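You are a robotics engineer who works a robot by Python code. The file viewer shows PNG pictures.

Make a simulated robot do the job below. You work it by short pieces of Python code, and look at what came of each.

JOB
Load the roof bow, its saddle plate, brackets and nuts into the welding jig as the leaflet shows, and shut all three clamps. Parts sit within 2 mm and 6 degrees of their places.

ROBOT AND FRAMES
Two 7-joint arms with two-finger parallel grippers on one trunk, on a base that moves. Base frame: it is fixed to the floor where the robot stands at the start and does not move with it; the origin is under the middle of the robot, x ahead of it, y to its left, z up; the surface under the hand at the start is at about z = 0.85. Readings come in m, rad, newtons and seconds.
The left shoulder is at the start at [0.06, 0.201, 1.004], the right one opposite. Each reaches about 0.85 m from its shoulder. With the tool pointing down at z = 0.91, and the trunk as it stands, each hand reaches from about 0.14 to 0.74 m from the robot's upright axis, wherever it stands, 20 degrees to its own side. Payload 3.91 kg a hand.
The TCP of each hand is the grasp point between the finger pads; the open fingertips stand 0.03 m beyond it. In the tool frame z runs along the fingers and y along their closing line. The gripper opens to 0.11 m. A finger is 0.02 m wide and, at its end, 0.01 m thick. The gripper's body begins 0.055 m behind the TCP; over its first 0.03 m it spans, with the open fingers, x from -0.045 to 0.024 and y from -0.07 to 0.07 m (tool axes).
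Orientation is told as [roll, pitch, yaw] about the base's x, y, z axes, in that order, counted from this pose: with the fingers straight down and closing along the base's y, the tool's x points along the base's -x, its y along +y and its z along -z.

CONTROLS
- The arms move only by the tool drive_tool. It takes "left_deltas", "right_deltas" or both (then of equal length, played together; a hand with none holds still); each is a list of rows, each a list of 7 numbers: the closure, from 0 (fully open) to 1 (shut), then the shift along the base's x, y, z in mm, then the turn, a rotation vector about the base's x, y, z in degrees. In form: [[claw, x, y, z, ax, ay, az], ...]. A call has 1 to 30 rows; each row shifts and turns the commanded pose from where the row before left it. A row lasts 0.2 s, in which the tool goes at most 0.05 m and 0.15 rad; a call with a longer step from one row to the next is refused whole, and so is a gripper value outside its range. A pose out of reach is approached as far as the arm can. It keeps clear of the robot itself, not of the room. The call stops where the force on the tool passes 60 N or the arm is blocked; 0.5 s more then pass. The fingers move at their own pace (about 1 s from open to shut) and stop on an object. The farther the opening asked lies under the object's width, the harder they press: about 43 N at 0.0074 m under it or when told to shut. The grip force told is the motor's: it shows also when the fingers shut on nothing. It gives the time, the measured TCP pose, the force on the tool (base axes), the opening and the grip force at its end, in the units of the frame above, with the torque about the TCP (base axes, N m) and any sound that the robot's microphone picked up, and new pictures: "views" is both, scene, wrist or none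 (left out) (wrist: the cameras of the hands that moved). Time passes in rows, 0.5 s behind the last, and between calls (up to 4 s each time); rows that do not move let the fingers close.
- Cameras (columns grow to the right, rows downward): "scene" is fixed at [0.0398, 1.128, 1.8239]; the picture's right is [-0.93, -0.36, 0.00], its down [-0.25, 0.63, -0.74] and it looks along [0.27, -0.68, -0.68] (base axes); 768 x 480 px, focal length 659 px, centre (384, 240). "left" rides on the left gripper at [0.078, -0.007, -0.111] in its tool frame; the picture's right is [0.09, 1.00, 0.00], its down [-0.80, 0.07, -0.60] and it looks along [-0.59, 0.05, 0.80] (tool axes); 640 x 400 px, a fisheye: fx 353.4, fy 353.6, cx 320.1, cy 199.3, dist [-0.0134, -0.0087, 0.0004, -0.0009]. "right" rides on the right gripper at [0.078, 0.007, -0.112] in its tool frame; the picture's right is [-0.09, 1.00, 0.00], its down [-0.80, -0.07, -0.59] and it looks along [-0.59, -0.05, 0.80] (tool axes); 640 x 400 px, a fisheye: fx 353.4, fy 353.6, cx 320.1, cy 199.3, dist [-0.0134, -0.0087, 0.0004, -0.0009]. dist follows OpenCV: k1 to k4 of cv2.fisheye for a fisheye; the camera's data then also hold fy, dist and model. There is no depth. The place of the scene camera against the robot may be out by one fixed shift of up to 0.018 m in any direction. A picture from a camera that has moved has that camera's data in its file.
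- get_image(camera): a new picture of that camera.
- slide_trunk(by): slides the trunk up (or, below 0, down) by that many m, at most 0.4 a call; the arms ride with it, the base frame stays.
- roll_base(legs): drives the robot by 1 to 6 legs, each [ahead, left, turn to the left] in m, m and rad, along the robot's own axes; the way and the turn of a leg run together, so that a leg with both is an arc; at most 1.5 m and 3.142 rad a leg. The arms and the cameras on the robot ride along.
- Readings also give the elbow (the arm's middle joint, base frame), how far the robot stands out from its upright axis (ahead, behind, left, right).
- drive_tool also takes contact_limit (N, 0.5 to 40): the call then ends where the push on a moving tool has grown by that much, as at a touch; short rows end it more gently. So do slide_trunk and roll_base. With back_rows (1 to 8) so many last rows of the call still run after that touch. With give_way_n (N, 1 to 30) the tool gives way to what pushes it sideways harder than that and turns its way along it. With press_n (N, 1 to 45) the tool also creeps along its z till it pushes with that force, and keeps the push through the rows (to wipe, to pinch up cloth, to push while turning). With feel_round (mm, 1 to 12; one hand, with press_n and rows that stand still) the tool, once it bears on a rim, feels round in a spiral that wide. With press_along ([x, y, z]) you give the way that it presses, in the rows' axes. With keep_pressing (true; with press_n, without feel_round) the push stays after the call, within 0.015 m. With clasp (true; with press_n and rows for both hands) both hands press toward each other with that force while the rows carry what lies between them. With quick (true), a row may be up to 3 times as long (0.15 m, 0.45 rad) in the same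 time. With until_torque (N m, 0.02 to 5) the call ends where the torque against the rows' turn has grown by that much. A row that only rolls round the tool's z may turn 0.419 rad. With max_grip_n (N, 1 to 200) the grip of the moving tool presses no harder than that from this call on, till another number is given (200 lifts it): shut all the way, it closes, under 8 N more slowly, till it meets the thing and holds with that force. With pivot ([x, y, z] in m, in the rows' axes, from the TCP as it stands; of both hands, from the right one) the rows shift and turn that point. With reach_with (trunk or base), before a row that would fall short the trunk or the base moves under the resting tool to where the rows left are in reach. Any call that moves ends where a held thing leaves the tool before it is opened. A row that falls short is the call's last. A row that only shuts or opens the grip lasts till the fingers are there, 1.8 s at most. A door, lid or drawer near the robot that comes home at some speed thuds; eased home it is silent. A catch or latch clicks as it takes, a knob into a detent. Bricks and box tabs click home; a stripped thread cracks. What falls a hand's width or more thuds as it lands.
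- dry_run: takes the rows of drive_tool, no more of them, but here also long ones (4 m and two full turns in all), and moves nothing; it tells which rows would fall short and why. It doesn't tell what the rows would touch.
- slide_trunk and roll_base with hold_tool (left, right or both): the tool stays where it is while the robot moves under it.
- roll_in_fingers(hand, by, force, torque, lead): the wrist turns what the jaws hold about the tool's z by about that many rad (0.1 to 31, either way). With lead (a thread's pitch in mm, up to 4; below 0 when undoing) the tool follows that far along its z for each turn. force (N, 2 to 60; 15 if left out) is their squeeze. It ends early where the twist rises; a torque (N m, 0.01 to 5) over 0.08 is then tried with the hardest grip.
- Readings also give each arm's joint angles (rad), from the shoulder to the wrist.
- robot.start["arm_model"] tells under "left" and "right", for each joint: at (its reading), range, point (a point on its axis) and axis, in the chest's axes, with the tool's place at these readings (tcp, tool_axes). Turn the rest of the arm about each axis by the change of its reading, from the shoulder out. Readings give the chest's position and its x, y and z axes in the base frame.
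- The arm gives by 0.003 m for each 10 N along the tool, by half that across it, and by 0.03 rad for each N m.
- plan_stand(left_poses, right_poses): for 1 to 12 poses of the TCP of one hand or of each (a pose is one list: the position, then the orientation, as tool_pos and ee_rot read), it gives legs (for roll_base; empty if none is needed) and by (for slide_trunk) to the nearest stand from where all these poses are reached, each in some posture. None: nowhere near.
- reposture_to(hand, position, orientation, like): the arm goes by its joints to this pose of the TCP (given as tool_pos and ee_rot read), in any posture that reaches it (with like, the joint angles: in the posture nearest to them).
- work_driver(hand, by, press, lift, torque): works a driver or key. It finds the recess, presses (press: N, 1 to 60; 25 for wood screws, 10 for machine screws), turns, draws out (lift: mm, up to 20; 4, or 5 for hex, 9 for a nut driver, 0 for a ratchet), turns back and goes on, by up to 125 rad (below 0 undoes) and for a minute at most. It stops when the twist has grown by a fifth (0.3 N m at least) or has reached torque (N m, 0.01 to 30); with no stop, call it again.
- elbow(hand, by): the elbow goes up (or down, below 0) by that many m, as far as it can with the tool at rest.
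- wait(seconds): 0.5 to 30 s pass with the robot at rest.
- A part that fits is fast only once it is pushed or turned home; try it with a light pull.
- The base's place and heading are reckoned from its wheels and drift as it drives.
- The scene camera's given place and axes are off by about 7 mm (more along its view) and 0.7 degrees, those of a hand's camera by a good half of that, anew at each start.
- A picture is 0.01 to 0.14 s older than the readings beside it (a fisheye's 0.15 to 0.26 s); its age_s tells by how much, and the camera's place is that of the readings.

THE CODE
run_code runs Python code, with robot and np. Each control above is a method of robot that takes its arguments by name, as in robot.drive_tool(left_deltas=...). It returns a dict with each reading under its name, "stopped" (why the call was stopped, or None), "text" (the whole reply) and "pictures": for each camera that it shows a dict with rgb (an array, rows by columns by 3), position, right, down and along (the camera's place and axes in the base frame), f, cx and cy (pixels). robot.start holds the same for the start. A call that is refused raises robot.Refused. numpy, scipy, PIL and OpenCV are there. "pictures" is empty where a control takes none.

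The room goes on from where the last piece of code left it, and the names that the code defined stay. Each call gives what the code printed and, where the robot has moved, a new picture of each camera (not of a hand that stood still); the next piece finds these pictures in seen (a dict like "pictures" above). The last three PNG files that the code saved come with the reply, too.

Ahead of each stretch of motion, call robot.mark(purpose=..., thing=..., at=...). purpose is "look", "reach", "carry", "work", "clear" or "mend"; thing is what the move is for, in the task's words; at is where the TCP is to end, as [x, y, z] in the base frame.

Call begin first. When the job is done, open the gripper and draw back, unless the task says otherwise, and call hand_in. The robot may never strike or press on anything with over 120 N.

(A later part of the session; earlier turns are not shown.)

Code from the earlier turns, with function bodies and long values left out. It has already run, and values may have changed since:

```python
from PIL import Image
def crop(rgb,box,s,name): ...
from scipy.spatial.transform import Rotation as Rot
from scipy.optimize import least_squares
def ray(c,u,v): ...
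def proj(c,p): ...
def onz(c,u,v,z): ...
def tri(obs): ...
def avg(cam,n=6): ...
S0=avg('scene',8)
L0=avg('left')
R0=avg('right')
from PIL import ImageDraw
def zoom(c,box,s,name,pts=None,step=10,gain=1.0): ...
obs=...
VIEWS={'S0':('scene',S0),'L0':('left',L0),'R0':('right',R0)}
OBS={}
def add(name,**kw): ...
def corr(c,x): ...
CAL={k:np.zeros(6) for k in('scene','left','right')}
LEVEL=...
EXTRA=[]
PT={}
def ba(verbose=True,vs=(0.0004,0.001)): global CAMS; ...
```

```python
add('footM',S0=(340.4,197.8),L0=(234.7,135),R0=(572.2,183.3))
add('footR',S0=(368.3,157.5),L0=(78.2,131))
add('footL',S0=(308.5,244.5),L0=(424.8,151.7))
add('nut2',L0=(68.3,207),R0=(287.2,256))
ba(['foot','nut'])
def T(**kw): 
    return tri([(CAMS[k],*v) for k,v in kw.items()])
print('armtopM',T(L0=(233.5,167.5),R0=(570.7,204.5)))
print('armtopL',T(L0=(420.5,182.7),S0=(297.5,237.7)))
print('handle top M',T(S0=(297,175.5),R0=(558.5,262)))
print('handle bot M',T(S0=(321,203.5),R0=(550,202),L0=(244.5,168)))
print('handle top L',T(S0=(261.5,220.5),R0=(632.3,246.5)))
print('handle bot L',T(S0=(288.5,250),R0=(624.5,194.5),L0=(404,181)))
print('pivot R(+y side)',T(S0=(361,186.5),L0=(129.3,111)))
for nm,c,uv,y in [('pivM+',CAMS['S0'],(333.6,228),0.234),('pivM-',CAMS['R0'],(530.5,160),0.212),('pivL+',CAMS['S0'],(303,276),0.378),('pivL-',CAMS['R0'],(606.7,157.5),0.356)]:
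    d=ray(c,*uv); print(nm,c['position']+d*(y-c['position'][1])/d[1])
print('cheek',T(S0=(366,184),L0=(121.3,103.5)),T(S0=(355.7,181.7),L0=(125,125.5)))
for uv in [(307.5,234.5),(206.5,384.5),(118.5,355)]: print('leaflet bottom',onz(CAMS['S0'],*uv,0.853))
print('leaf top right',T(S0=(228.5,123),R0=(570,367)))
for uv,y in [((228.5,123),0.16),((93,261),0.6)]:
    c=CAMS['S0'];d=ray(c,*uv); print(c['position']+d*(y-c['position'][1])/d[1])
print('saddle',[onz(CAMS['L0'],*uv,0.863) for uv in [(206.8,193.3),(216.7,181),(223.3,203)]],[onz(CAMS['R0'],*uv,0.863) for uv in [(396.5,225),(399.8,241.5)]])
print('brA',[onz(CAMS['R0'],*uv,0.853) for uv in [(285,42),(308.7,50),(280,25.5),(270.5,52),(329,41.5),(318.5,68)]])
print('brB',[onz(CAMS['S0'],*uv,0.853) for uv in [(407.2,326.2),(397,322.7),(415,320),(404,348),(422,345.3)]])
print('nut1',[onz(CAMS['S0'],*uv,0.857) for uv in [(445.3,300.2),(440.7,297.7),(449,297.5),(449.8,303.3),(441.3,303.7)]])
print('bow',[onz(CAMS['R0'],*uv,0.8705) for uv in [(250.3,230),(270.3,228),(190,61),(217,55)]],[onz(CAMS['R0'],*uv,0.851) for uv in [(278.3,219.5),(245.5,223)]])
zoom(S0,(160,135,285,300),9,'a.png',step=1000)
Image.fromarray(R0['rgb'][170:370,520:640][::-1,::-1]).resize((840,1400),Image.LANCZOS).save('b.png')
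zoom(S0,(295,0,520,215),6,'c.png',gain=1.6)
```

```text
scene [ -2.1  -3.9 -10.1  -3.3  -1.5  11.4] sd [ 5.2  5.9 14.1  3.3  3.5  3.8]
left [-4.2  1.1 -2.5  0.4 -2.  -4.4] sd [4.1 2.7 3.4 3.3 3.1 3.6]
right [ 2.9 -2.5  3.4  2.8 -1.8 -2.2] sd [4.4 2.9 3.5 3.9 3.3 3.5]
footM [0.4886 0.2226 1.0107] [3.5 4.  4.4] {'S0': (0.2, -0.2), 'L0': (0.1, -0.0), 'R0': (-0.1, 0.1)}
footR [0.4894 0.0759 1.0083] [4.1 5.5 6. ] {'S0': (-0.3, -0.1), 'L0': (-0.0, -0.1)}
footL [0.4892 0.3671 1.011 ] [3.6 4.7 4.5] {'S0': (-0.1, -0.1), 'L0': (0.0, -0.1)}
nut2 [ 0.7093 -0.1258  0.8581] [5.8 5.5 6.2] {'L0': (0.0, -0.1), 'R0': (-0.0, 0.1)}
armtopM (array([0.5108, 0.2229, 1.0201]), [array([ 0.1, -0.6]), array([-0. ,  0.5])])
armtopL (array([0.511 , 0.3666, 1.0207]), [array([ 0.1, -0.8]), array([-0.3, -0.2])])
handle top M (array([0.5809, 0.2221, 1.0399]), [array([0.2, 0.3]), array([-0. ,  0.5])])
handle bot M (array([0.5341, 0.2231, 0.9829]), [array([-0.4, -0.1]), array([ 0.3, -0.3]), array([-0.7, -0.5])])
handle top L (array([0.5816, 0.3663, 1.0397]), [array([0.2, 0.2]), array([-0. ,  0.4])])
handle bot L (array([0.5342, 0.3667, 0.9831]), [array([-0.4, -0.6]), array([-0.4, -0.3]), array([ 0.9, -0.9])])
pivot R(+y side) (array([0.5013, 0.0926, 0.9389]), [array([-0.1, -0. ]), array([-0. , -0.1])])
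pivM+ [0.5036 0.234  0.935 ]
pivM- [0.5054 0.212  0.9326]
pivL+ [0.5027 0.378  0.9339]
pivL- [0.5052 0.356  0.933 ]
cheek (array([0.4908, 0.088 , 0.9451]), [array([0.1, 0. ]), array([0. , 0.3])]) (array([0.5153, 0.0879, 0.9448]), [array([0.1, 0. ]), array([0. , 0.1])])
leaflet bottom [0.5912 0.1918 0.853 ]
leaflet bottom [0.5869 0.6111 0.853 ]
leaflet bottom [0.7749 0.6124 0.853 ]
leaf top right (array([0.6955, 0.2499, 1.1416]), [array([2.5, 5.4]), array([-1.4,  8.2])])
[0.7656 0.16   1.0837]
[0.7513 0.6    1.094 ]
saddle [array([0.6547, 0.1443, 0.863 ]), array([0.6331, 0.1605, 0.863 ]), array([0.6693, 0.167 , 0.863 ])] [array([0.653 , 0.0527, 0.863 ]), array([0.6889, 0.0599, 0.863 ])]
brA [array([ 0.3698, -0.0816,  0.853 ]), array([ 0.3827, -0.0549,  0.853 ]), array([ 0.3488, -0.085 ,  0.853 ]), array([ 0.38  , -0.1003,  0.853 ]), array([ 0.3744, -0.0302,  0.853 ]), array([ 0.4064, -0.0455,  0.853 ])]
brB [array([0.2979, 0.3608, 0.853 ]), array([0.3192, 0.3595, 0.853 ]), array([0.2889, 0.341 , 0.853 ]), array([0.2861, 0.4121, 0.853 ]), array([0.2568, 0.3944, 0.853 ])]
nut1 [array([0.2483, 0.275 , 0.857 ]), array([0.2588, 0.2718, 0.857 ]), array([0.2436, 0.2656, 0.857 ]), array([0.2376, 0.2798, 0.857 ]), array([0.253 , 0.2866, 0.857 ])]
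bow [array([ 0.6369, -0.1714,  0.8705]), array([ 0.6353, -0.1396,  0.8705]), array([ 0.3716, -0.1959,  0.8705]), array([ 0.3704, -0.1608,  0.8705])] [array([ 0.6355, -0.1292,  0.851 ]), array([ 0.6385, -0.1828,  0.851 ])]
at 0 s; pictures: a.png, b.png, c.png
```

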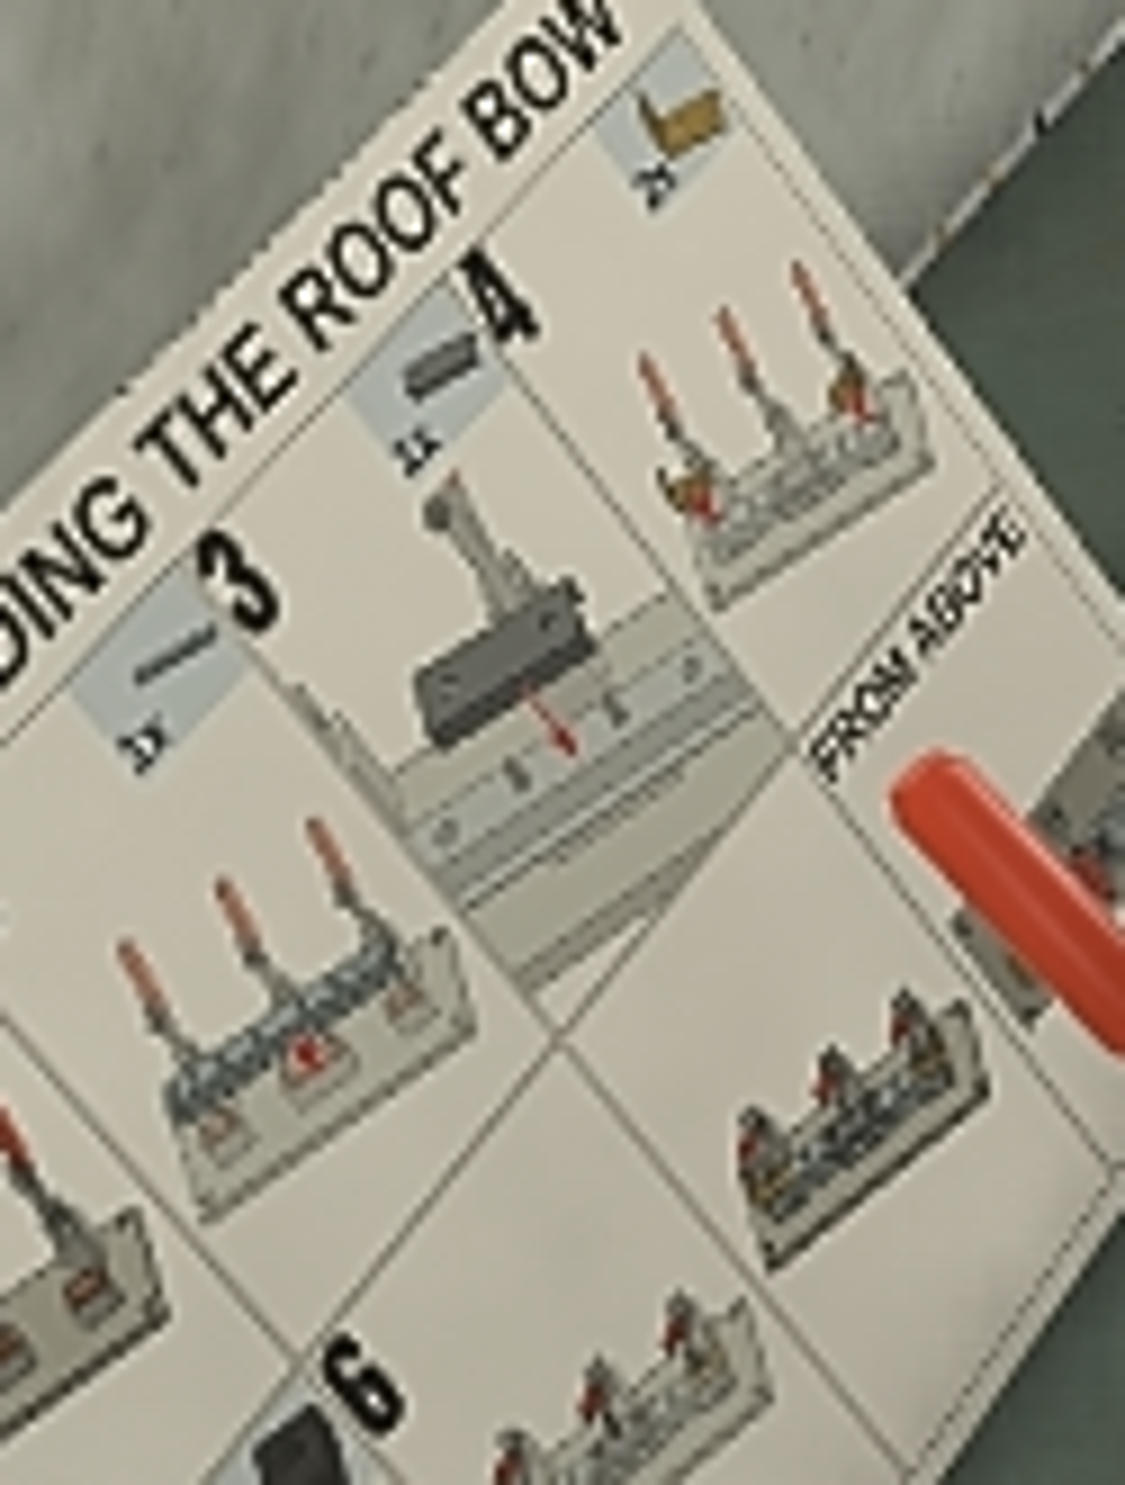

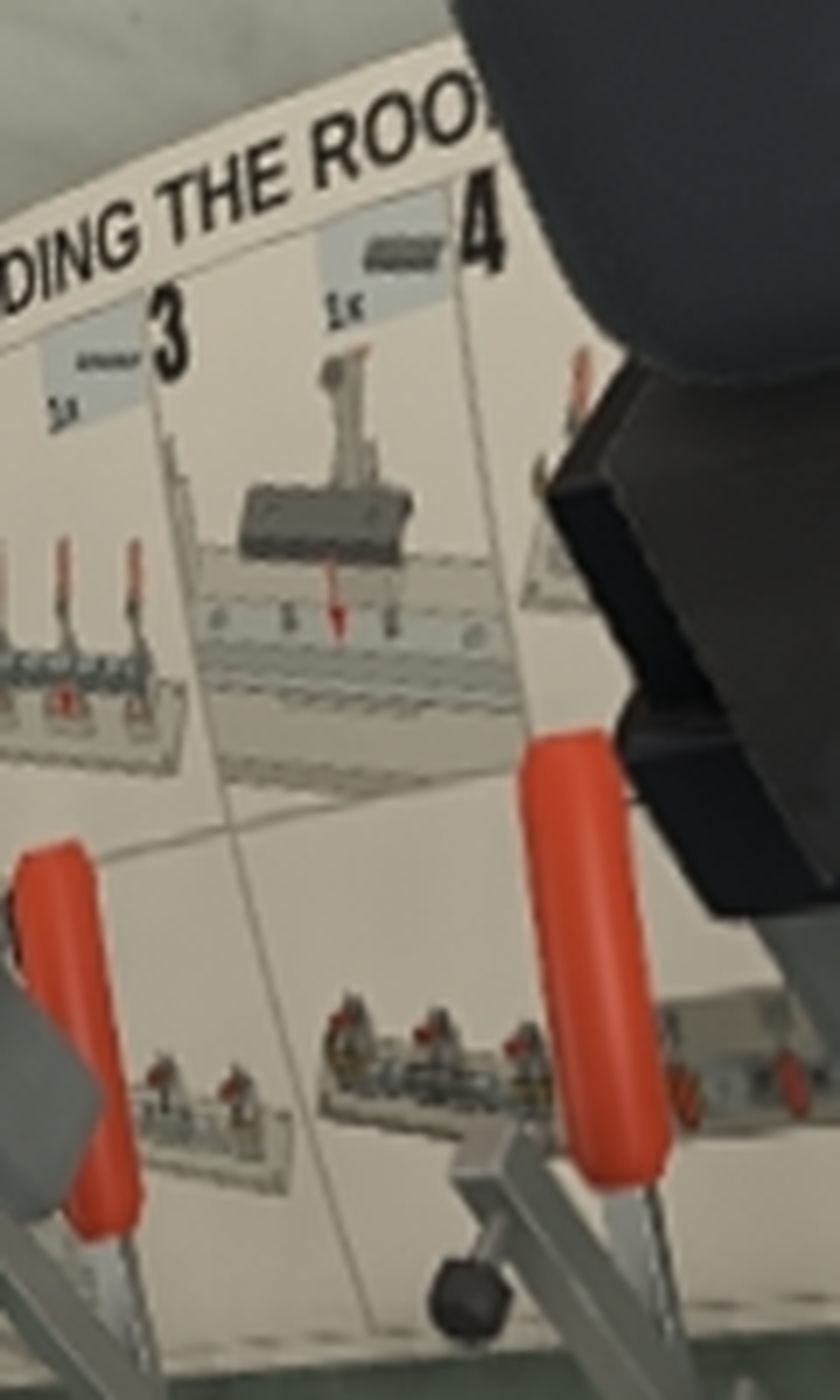

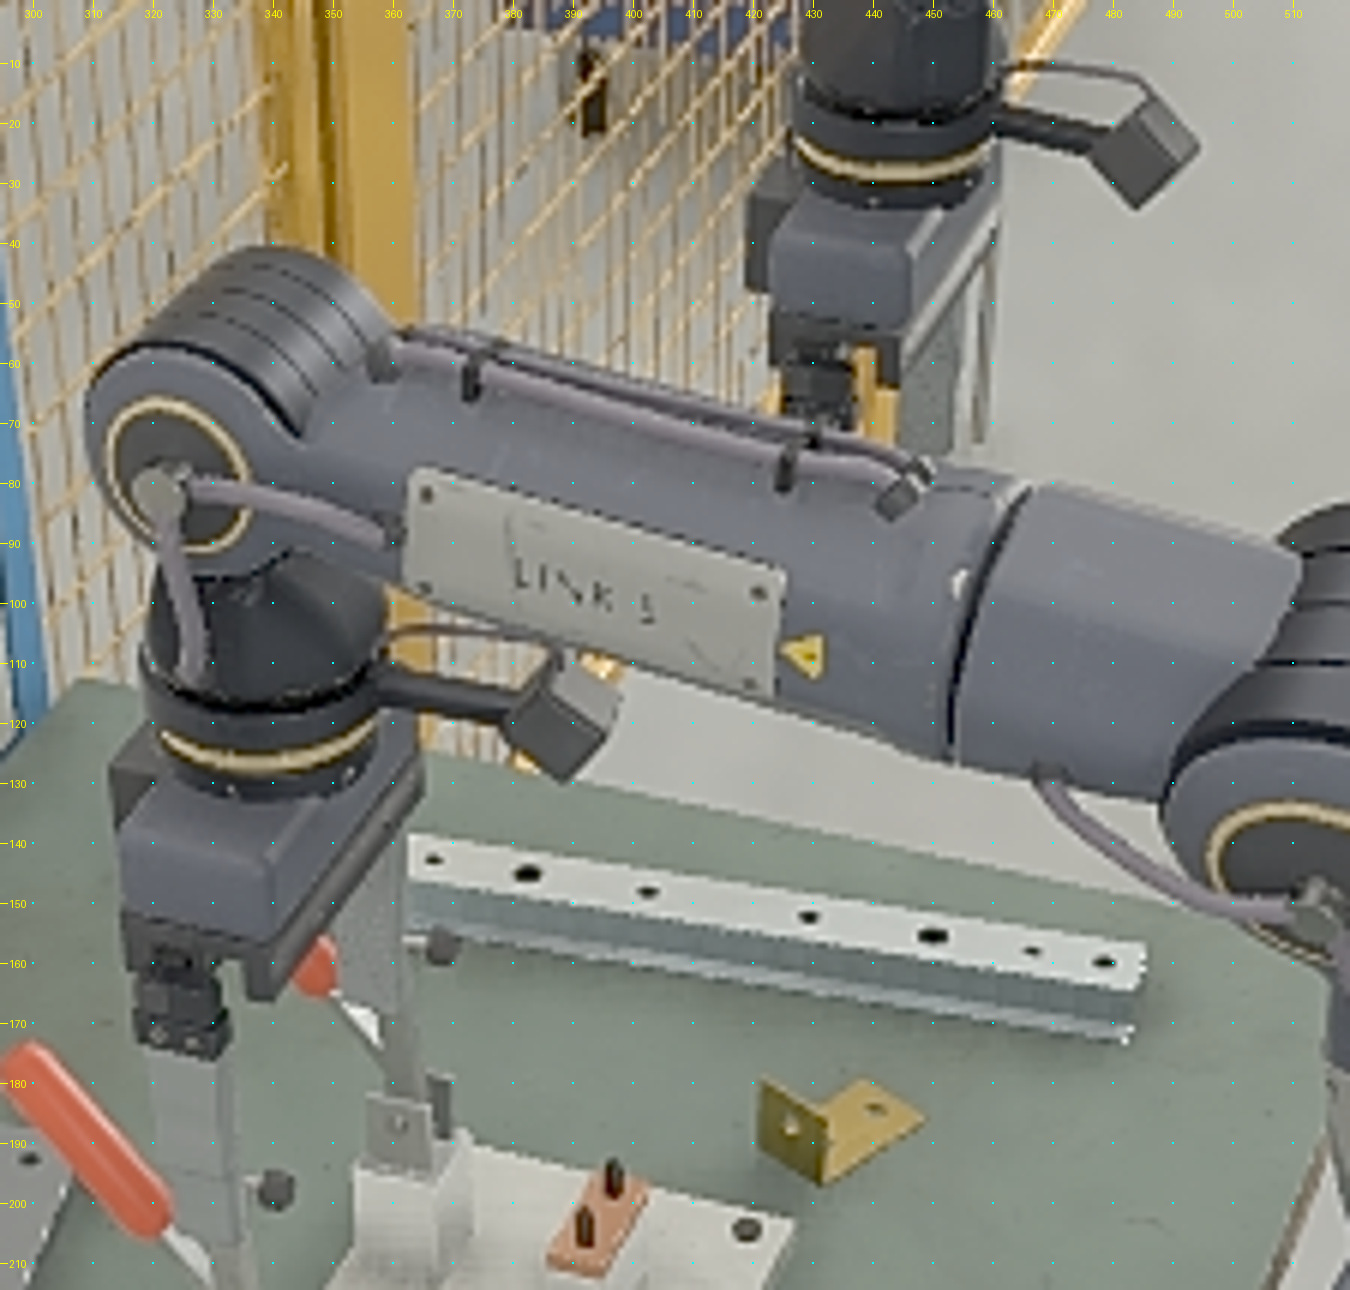

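```python
RT0=np.diag([-1.,1,-1])
def Rtool(rpy): return Rot.from_euler('xyz',rpy).as_matrix()@RT0
ST=robot.start
def tpose(h,st=None):
    st=st or ST; return np.array(st[h+'_tool_pos']),Rtool(st[h+'_ee_rot'])
def t2w(h,p,st=None):
    o,R=tpose(h,st); return o+np.asarray(p)@R.T
def w2t(h,p,st=None):
    o,R=tpose(h,st); return (np.asarray(p)-o)@R
tips=[[x,y,z] for x in(-.01,.01) for y in(-.055,.055,-.065,.065) for z in (0.03,0.0)]
def hcat(ims,name):
    W=sum(i.width for i in ims);Hh=max(i.height for i in ims);o=Image.new('RGB',(W,Hh));x=0
    for i in ims:o.paste(i,(x,0));x+=i.width
    o.save(name)
hcat([zoom(CAMS['R0'],(120,135,220,235),8,None,t2w('right',tips),gain=1.5),zoom(CAMS['R0'],(410,115,510,215),8,None,t2w('right',tips),gain=1.5)],'a.png')
hcat([zoom(CAMS['L0'],(125,110,225,210),8,None,t2w('left',tips),gain=1.5),zoom(CAMS['L0'],(410,130,510,230),8,None,t2w('left',tips),gain=1.5)],'b.png')
body=[[x,y,z] for x in(-.02,.024) for y in(.065,) for z in (-.055,-.085,-.11)]+[[-.045,y,z] for y in (0.0,0.03) for z in(-.11,)]+[[x,.065,.03] for x in(-.01,.01)]
zoom(CAMS['S0'],(295,95,405,225),10,'c.png',t2w('left',body),gain=1.8)
print(ST['right_tool_pos'],ST['right_ee_rot'],w2t('right',R0['position']),w2t('left',L0['position']))
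```

```text
[0.3753, -0.0421, 1.1644] [-0.001, -0.001, 0.0] [ 0.0798  0.0064 -0.1116] [ 0.0793 -0.0065 -0.1118]
at 0 s; pictures: a.png, b.png, c.png
```

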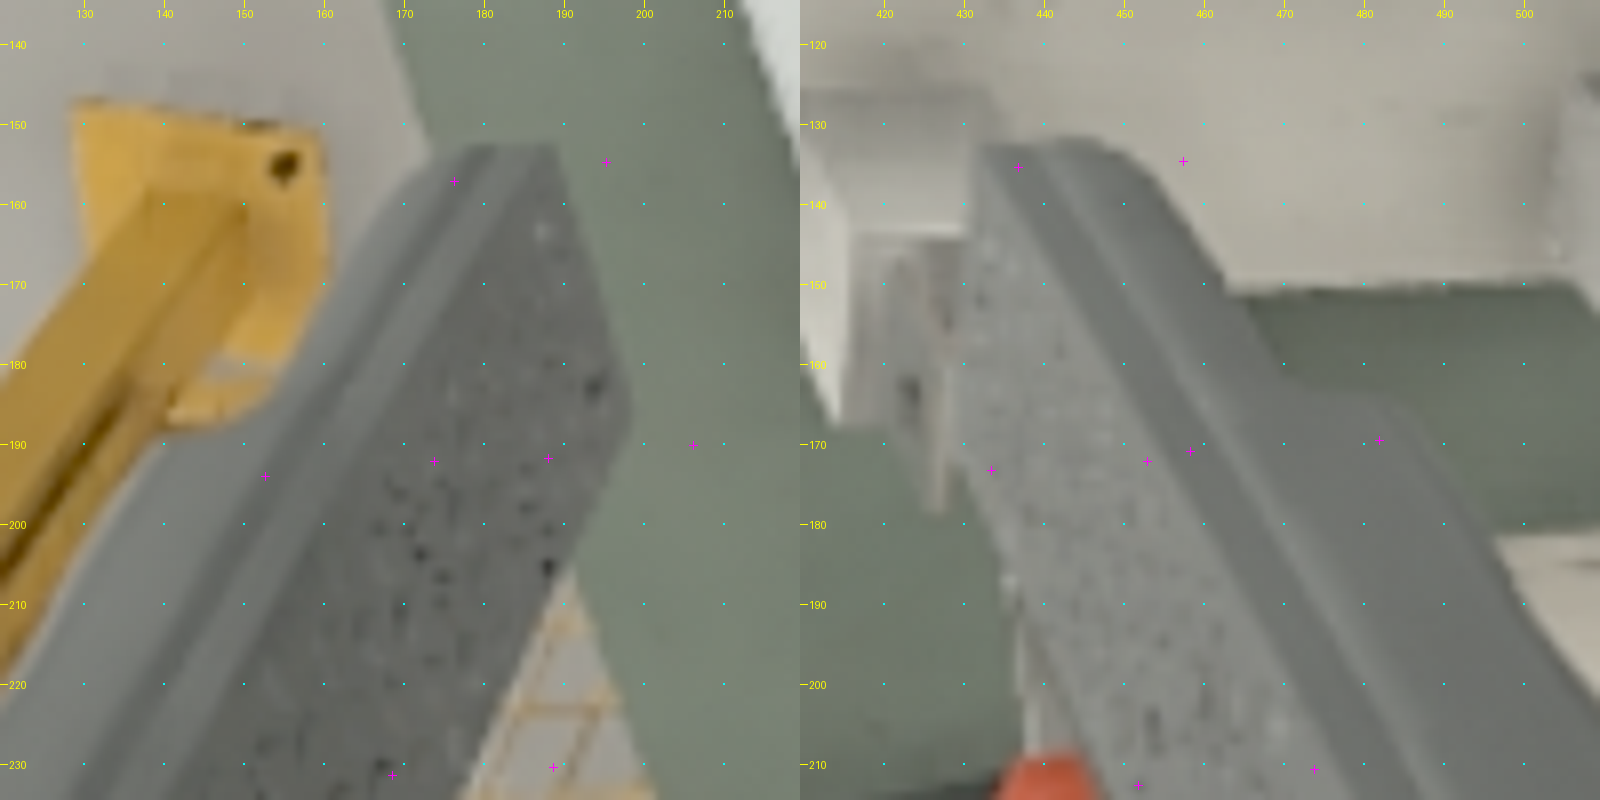

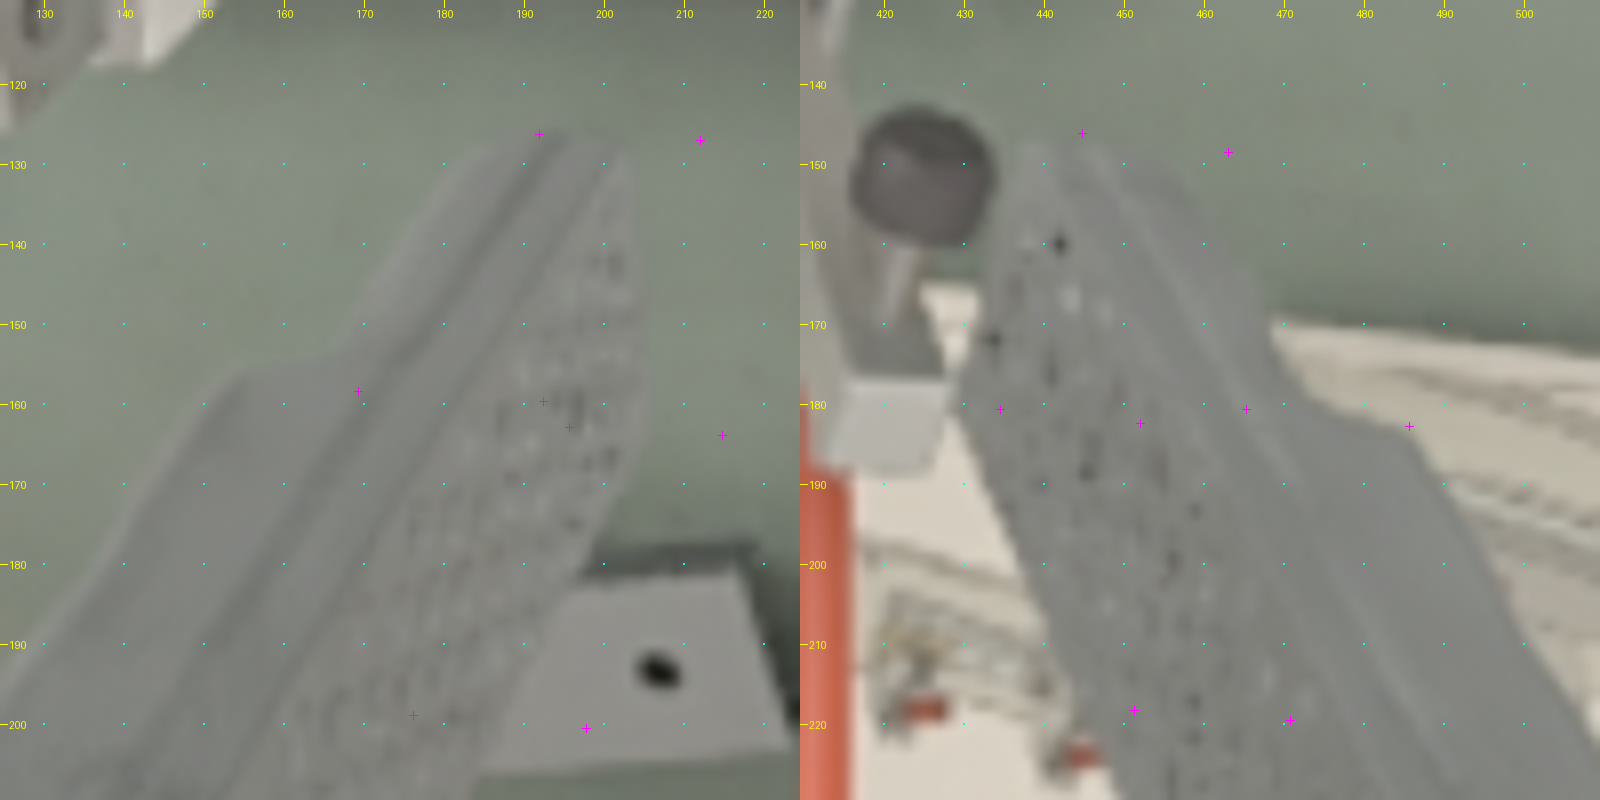

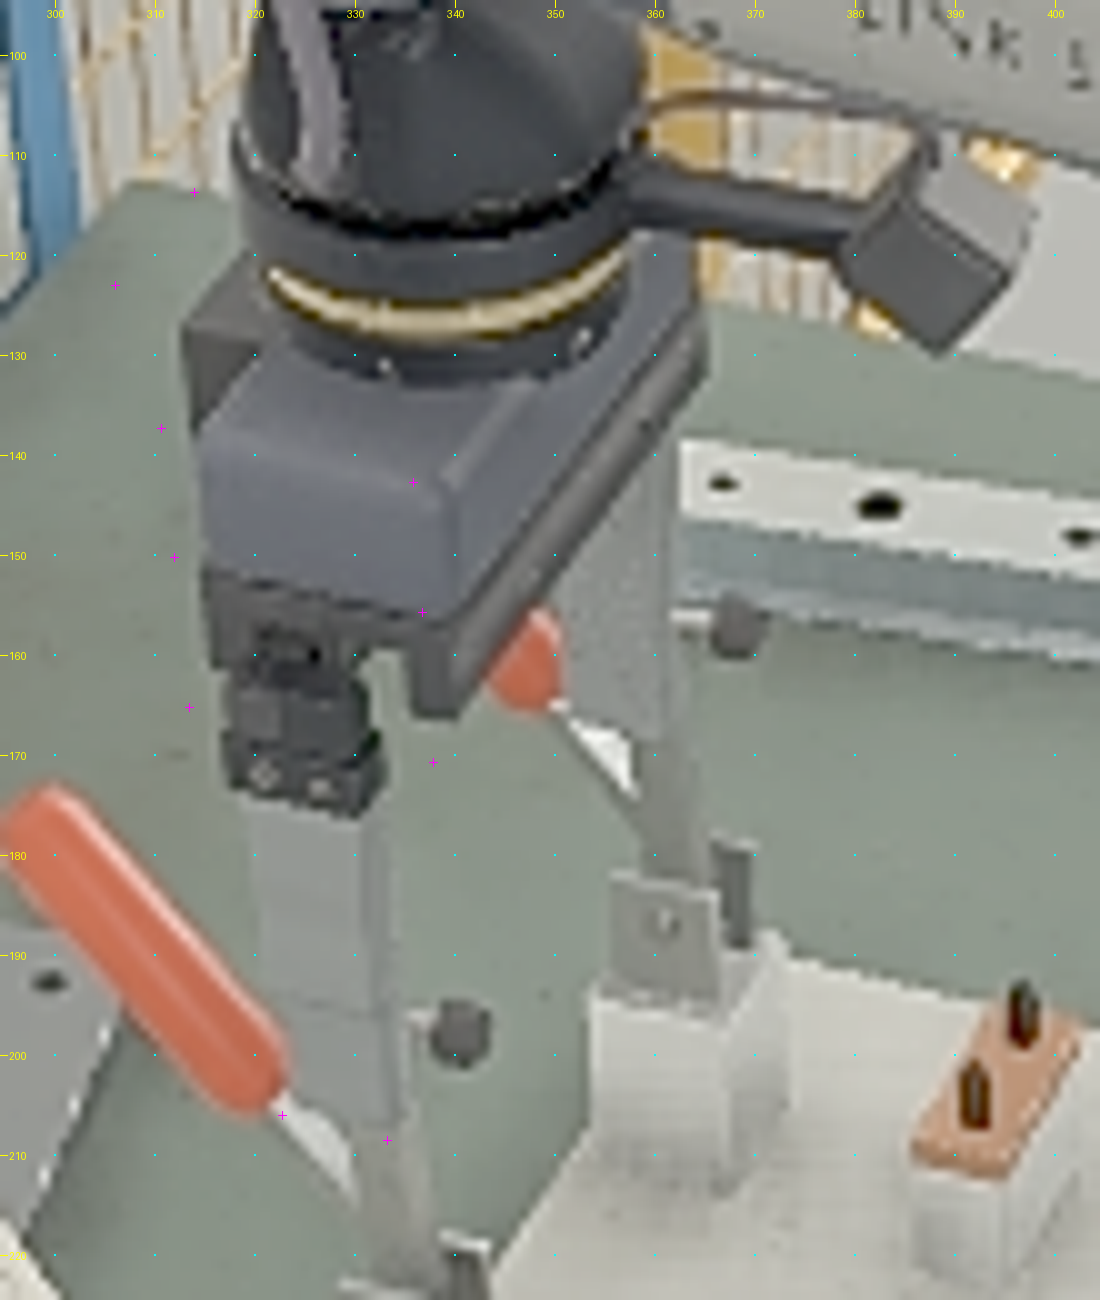

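```python
ST0=robot.start
FT=np.array([[.0097,-.055,.03],[-.0097,-.055,.03],[.0097,.055,.03],[-.0097,.055,.03]])
FR=np.array([(188.7,152.4),(198.7,187),(431.5,132.5),(428,169.5)]);FL=np.array([(203,127.5),(205.7,163),(436,146.7),(428,180)])
FTR=t2w('right',FT,ST0);FTL=t2w('left',FT,ST0)
def fing(D,cal): return np.r_[(proj(corr(R0,cal['right']),FTR)-FR).ravel(),(proj(corr(L0,cal['left']),FTL)-FL).ravel()]/1.5
def pinlen(D,cal): return [(np.linalg.norm(D['tip0']-D['tip5'])-0.32)/0.002,(np.linalg.norm(D['bh0']-D['bh7'])-np.linalg.norm(D['tip0']-D['tip5']))/0.0005]
EXTRA[:]=[fing,pinlen]
ba(['tip','bh','foot','nut','sad','mid']);print(fing(None,CAL)*1.5)
def Rt(yaw,lean=0,roll=0):
    # lean>0: wrist leans to the camera side
    return Rot.from_euler('xyz',[roll,-lean,yaw],degrees=True).as_matrix()@RT0
def gap2claw(g): return float(np.clip(1-g/0.11,0,1))
CLAW={'left':0.,'right':0.}
def ylr(R):
    e=Rot.from_matrix(R@RT0.T).as_euler('xyz',degrees=True); return np.array([e[2],-e[1],e[0]])
from scipy.ndimage import gaussian_filter1d
def path(h,wps,n=None,v=0.03,w=0.11,blend=0.06,st=None,ease=True):
    """wps: list of (pos,(yaw,lean,roll) or None,claw or None). smooth rows through them"""
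    p0,R0_=tpose(h,st); K=[np.r_[p0,ylr(R0_),CLAW[h]]]
    for p,o,c in wps:
        K.append(np.r_[K[-1][:3] if p is None else p,K[-1][3:6] if o is None else o,K[-1][6] if c is None else c])
    K=np.array(K,float); d=np.diff(K,axis=0)
    seg=np.maximum(np.maximum(np.linalg.norm(d[:,:3],axis=1)/v,np.radians(np.linalg.norm(d[:,3:6],axis=1))/w),1e-3)
    s=np.r_[0,np.cumsum(seg)]; N=400; u=np.linspace(0,s[-1],N+1)
    Q=np.stack([np.interp(u,s,K[:,j]) for j in range(7)],1)
    if len(wps)>1:
        E=np.r_[2*Q[0]-Q[:0:-1],Q,2*Q[-1]-Q[-2::-1]]; Q=gaussian_filter1d(E,blend*N,axis=0)[N:2*N+1]
    if n is None: n=int(np.ceil(s[-1]))+(2 if ease else 0)
    sp=np.minimum(np.minimum(np.arange(n)+1,n-np.arange(n)),3.) if ease else np.ones(n)
    t=np.r_[0,np.cumsum(sp)]/sp.sum()*N
    Z=np.stack([np.interp(t,np.arange(N+1),Q[:,j]) for j in range(7)],1)
    return rows_of(Z)
def rows_of(Z):
    rows=[]
    for a,b in zip(Z[:-1],Z[1:]):
        rv=Rot.from_matrix(Rt(*b[3:6])@Rt(*a[3:6]).T).as_rotvec(degrees=True)
        rows.append([float(np.clip(b[6],0,1)),*((b[:3]-a[:3])*1000).tolist(),*rv.tolist()])
    return rows
def show(r,hs):
    print('stopped:',r['stopped'],'t',r['t'])
    for h in hs: print(h,r[h+'_tool_pos'],ylr(Rtool(r[h+'_ee_rot'])).round(2),'F',r[h+'_force'],'T',r[h+'_torque'],'gap',r[h+'_finger_gap'],r[h+'_grip_force'],'q',r[h+'_joint angles'],'elb',r[h+'_elbow'])
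    for k in r:
        if k not in ST0: print(k,r[k])
def drive(left=None,right=None,**kw):
    global ST
    a={}
    if left is not None:a['left_deltas']=left
    if right is not None:a['right_deltas']=right
    r=robot.drive_tool(**a,**kw); ST={**ST,**r}
    if left is not None:CLAW['left']=left[-1][0]
    if right is not None:CLAW['right']=right[-1][0]
    show(r,[h for h,x in(('left',left),('right',right)) if x is not None]); return r
def tcp_from_tip(tip,o): return np.asarray(tip)-0.03*Rt(*o)[:,2]
bc=np.mean([PT['bh%d'%i] for i in range(8)],0); bd=PT['bh7']-PT['bh0']; bd/=np.linalg.norm(bd); byaw=np.degrees(np.arctan2(bd[1],bd[0]));print(bc,byaw)
o=(byaw,15,0); pre=tcp_from_tip(bc-0.012*bd+[0,0,0.06],o)
rows=path('right',[(pre,o,gap2claw(0.06))]);print(len(rows),robot.dry_run(right_deltas=rows)['text'])
def test(h,wps):
    return robot.dry_run(**{h+'_deltas':path(h,wps,n=30,blend=0.005)})['text']
print(test('right',[(pre-[0,0,.075],o,1),(pre+[0,0,.05],o,1),([0.40,0.1,1.0],(89.6,15,0),1),([0.429,0.2,0.92],(89.6,15,0),1)]))
print(test('right',[([0.66,0.08,1.1],(100,10,0),1),([0.664,0.085,0.885],(100,10,0),1)]))
print(test('right',[([0.709,-0.126,1.0],(0,0,0),1),([0.709,-0.126,0.882],(0,0,0),1)]))
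print(test('right',[([0.39,-0.04,1.0],(154,0,0),1),([0.39,-0.04,0.89],(154,0,0),1)]))
```

```text
scene [ -1.   -1.3 -16.9  -4.2  -3.9   8.6] sd [4.2 4.  5.8 3.1 3.1 2.9]
left [-0.4  1.1 -1.3  0.1  0.5 -7.2] sd [0.6 0.6 1.  3.1 2.5 2.6]
right [ 5.9 -1.1  4.6  4.4 -0.6 -5.5] sd [0.6 0.7 0.9 3.8 2.5 2.2]
tip0 [0.43   0.0667 0.9176] [1.  0.7 1.5] {'S0': (0.1, -0.0), 'L0': (-0.1, 0.1), 'R0': (0.2, -0.0)}
tip1 [0.4303 0.0972 0.9176] [0.9 0.7 1.5] {'S0': (0.0, 0.4), 'L0': (-0.4, -0.0), 'R0': (0.2, 0.1)}
tip2 [0.4305 0.192  0.9177] [0.9 0.7 1.5] {'S0': (0.0, 0.1), 'L0': (-0.1, 0.1), 'R0': (0.0, -0.1)}
tip3 [0.4308 0.2621 0.9177] [1.  0.8 1.5] {'S0': (-0.1, 0.1), 'L0': (-0.1, 0.1), 'R0': (0.1, -0.1)}
tip4 [0.4307 0.3565 0.9177] [1.1 1.  1.5] {'S0': (-0.1, 0.0), 'L0': (0.1, 0.2), 'R0': (-0.3, -0.6)}
tip5 [0.4308 0.3862 0.9177] [1.1 1.1 1.5] {'S0': (-0.0, -0.1), 'L0': (0.0, 0.1), 'R0': (-0.1, -0.2)}
midNR [0.4194 0.1806 0.9002] [1.  0.8 1.6] {'S0': (0.2, -0.3), 'L0': (-0.2, -0.1), 'R0': (1.1, 0.4)}
midNL [0.4192 0.2723 0.9003] [1.  0.8 1.6] {'S0': (0.4, 0.2), 'L0': (0.2, 0.2), 'R0': (-0.5, -0.1)}
midFL [0.4414 0.2728 0.9003] [1.  0.8 1.6] {'S0': (-0.4, -0.0), 'L0': (0.1, -0.0), 'R0': (-0.2, -0.2)}
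midFR [0.4415 0.1805 0.9003] [1.  0.7 1.6] {'L0': (0.0, -0.1), 'R0': (-0.1, 0.1)}
bh0 [ 0.307  -0.1842  0.8674] [1.4 1.4 2.1] {'S0': (0.1, 0.1), 'R0': (-0.0, -0.0)}
bh1 [ 0.3368 -0.1814  0.8674] [1.3 1.4 2.1] {'S0': (0.1, 0.0), 'R0': (0.0, 0.0)}
bh2 [ 0.3787 -0.1775  0.8674] [1.3 1.4 2.1] {'S0': (0.0, 0.0), 'R0': (0.0, 0.0)}
bh3 [ 0.4312 -0.1723  0.8674] [1.3 1.3 2.1] {'S0': (0.0, -0.0), 'R0': (-0.0, -0.0), 'L0': (0.1, 0.0)}
bh4 [ 0.5007 -0.1656  0.8674] [1.4 1.4 2.1] {'S0': (-0.1, -0.1), 'R0': (0.0, -0.0), 'L0': (-0.0, -0.0)}
bh5 [ 0.5533 -0.1606  0.8674] [1.5 1.4 2.1] {'S0': (-0.1, -0.1), 'R0': (-0.0, -0.0), 'L0': (0.1, -0.1)}
bh6 [ 0.5953 -0.1568  0.8674] [1.6 1.4 2.1] {'S0': (-0.1, -0.1), 'R0': (0.1, 0.0), 'L0': (-0.0, -0.1)}
bh7 [ 0.625  -0.1539  0.8674] [1.6 1.4 2.1] {'R0': (-0.0, 0.0), 'L0': (0.0, 0.1)}
sadR [0.6701 0.08   0.8599] [1.8 1.1 2.4] {'S0': (0.1, 0.1), 'R0': (-0.0, 0.1)}
footM [0.4899 0.2268 1.009 ] [0.9 0.6 1.3] {'S0': (0.2, -0.3), 'L0': (0.1, 0.0), 'R0': (-0.1, -0.0)}
footR [0.4912 0.0795 1.0066] [2.3 3.7 4.2] {'S0': (-0.2, -0.1), 'L0': (-0.0, -0.1)}
footL [0.49   0.3719 1.0092] [1.1 1.  1.5] {'S0': (-0.1, -0.1), 'L0': (0.0, -0.0)}
nut2 [ 0.7129 -0.1224  0.8554] [2.3 1.6 2.7] {'L0': (0.0, -0.1), 'R0': (-0.0, 0.1)}
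[-0.0939 -0.1671  0.6008 -0.178  -0.4487  0.4539  0.0097  0.7667 -0.1303 -0.4633  0.1864 -0.0314  1.2493 -0.4076 -0.5981  0.161 ]
[ 0.466  -0.169   0.8674] 5.45949237090726
11 every row is in reach
every row is in reach
right hand would fall short: row 16, 17, 18, 19, 20 (row 16: joint 4, 6 at its end (1 is at the shoulder); short by 0.006 m and 0.035 rad; no clear posture reaches the last pose from here; it does with the base 0.1 m ahead and 0.0 to the left; it does with the tool turned by [0.087, -0.506, -0.087] rad about the base axes; with reach_with the robot looks for a place from which the rows are in reach)
right hand would fall short: row 20, 21, 22 (row 20: joint 4 at its end (1 is at the shoulder); short by 0.004 m and 0.0 rad; the last pose is in reach with the trunk moved by 0.1 m; with reach_with the robot looks for a place from which the rows are in reach)
every row is in reach
at 0 s; pictures: scene
```

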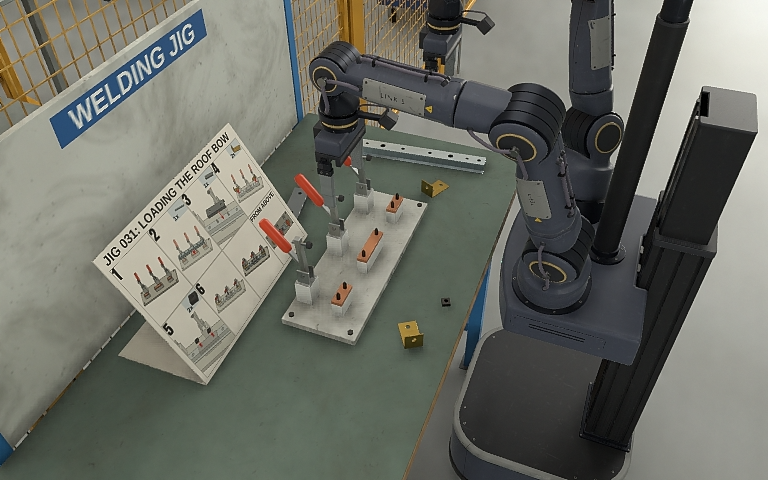

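```python
o=(byaw,15,0); pre=tcp_from_tip(bc-0.012*bd+[0,0,0.035],o)
robot.mark(purpose='reach',thing='roof bow',at=pre.tolist())
rr=path('right',[(pre+[0,0,0.05],o,gap2claw(0.06)),(pre,o,None)],n=13,blend=0.1)
ll=path('left',[([0.29,0.45,1.09],(5,0,0),gap2claw(0.026))],n=13)
r=drive(ll,rr)
def snap(name,h,n=4):
    c=avg(h,n); VIEWS[name]=(h,c); STS[name]=dict(ST); CAMS[name]=corr(c,CAL[h]); return CAMS[name]
STS={}
R1=snap('R1','right');L1=snap('L1','left')
zoom(R1,(0,0,640,300),2.5,'a.png',list(PT.values()),step=20)
zoom(L1,(0,0,640,300),2.5,'b.png',list(PT.values()),step=20)
```

```text
stopped: None t 4.0
left [0.2902, 0.4498, 1.0928] [ 4.98 -0.    0.  ] F [0.2, -1.1, 0.3] T [0.0, 0.0, -0.03] gap 0.0259 0.0 q [0.183, -0.148, -0.288, 1.627, -0.353, 1.494, -0.386] elb [0.0094, 0.3077, 1.3183]
right [0.4444, -0.1719, 0.9311] [ 5.27 14.9   0.11] F [-0.5, 0.2, -0.9] T [-0.02, -0.02, -0.02] gap 0.0601 0.0 q [-0.386, 0.328, -0.225, 1.99, -0.464, 0.675, 0.382] elb [0.1596, -0.2722, 1.3186]
left joints allow a turn about the tool's z of [2.618, -3.491]
right joints allow a turn about the tool's z of [4.014, -3.665]
at 4 s; pictures: scene, right, left, a.png, b.png
```

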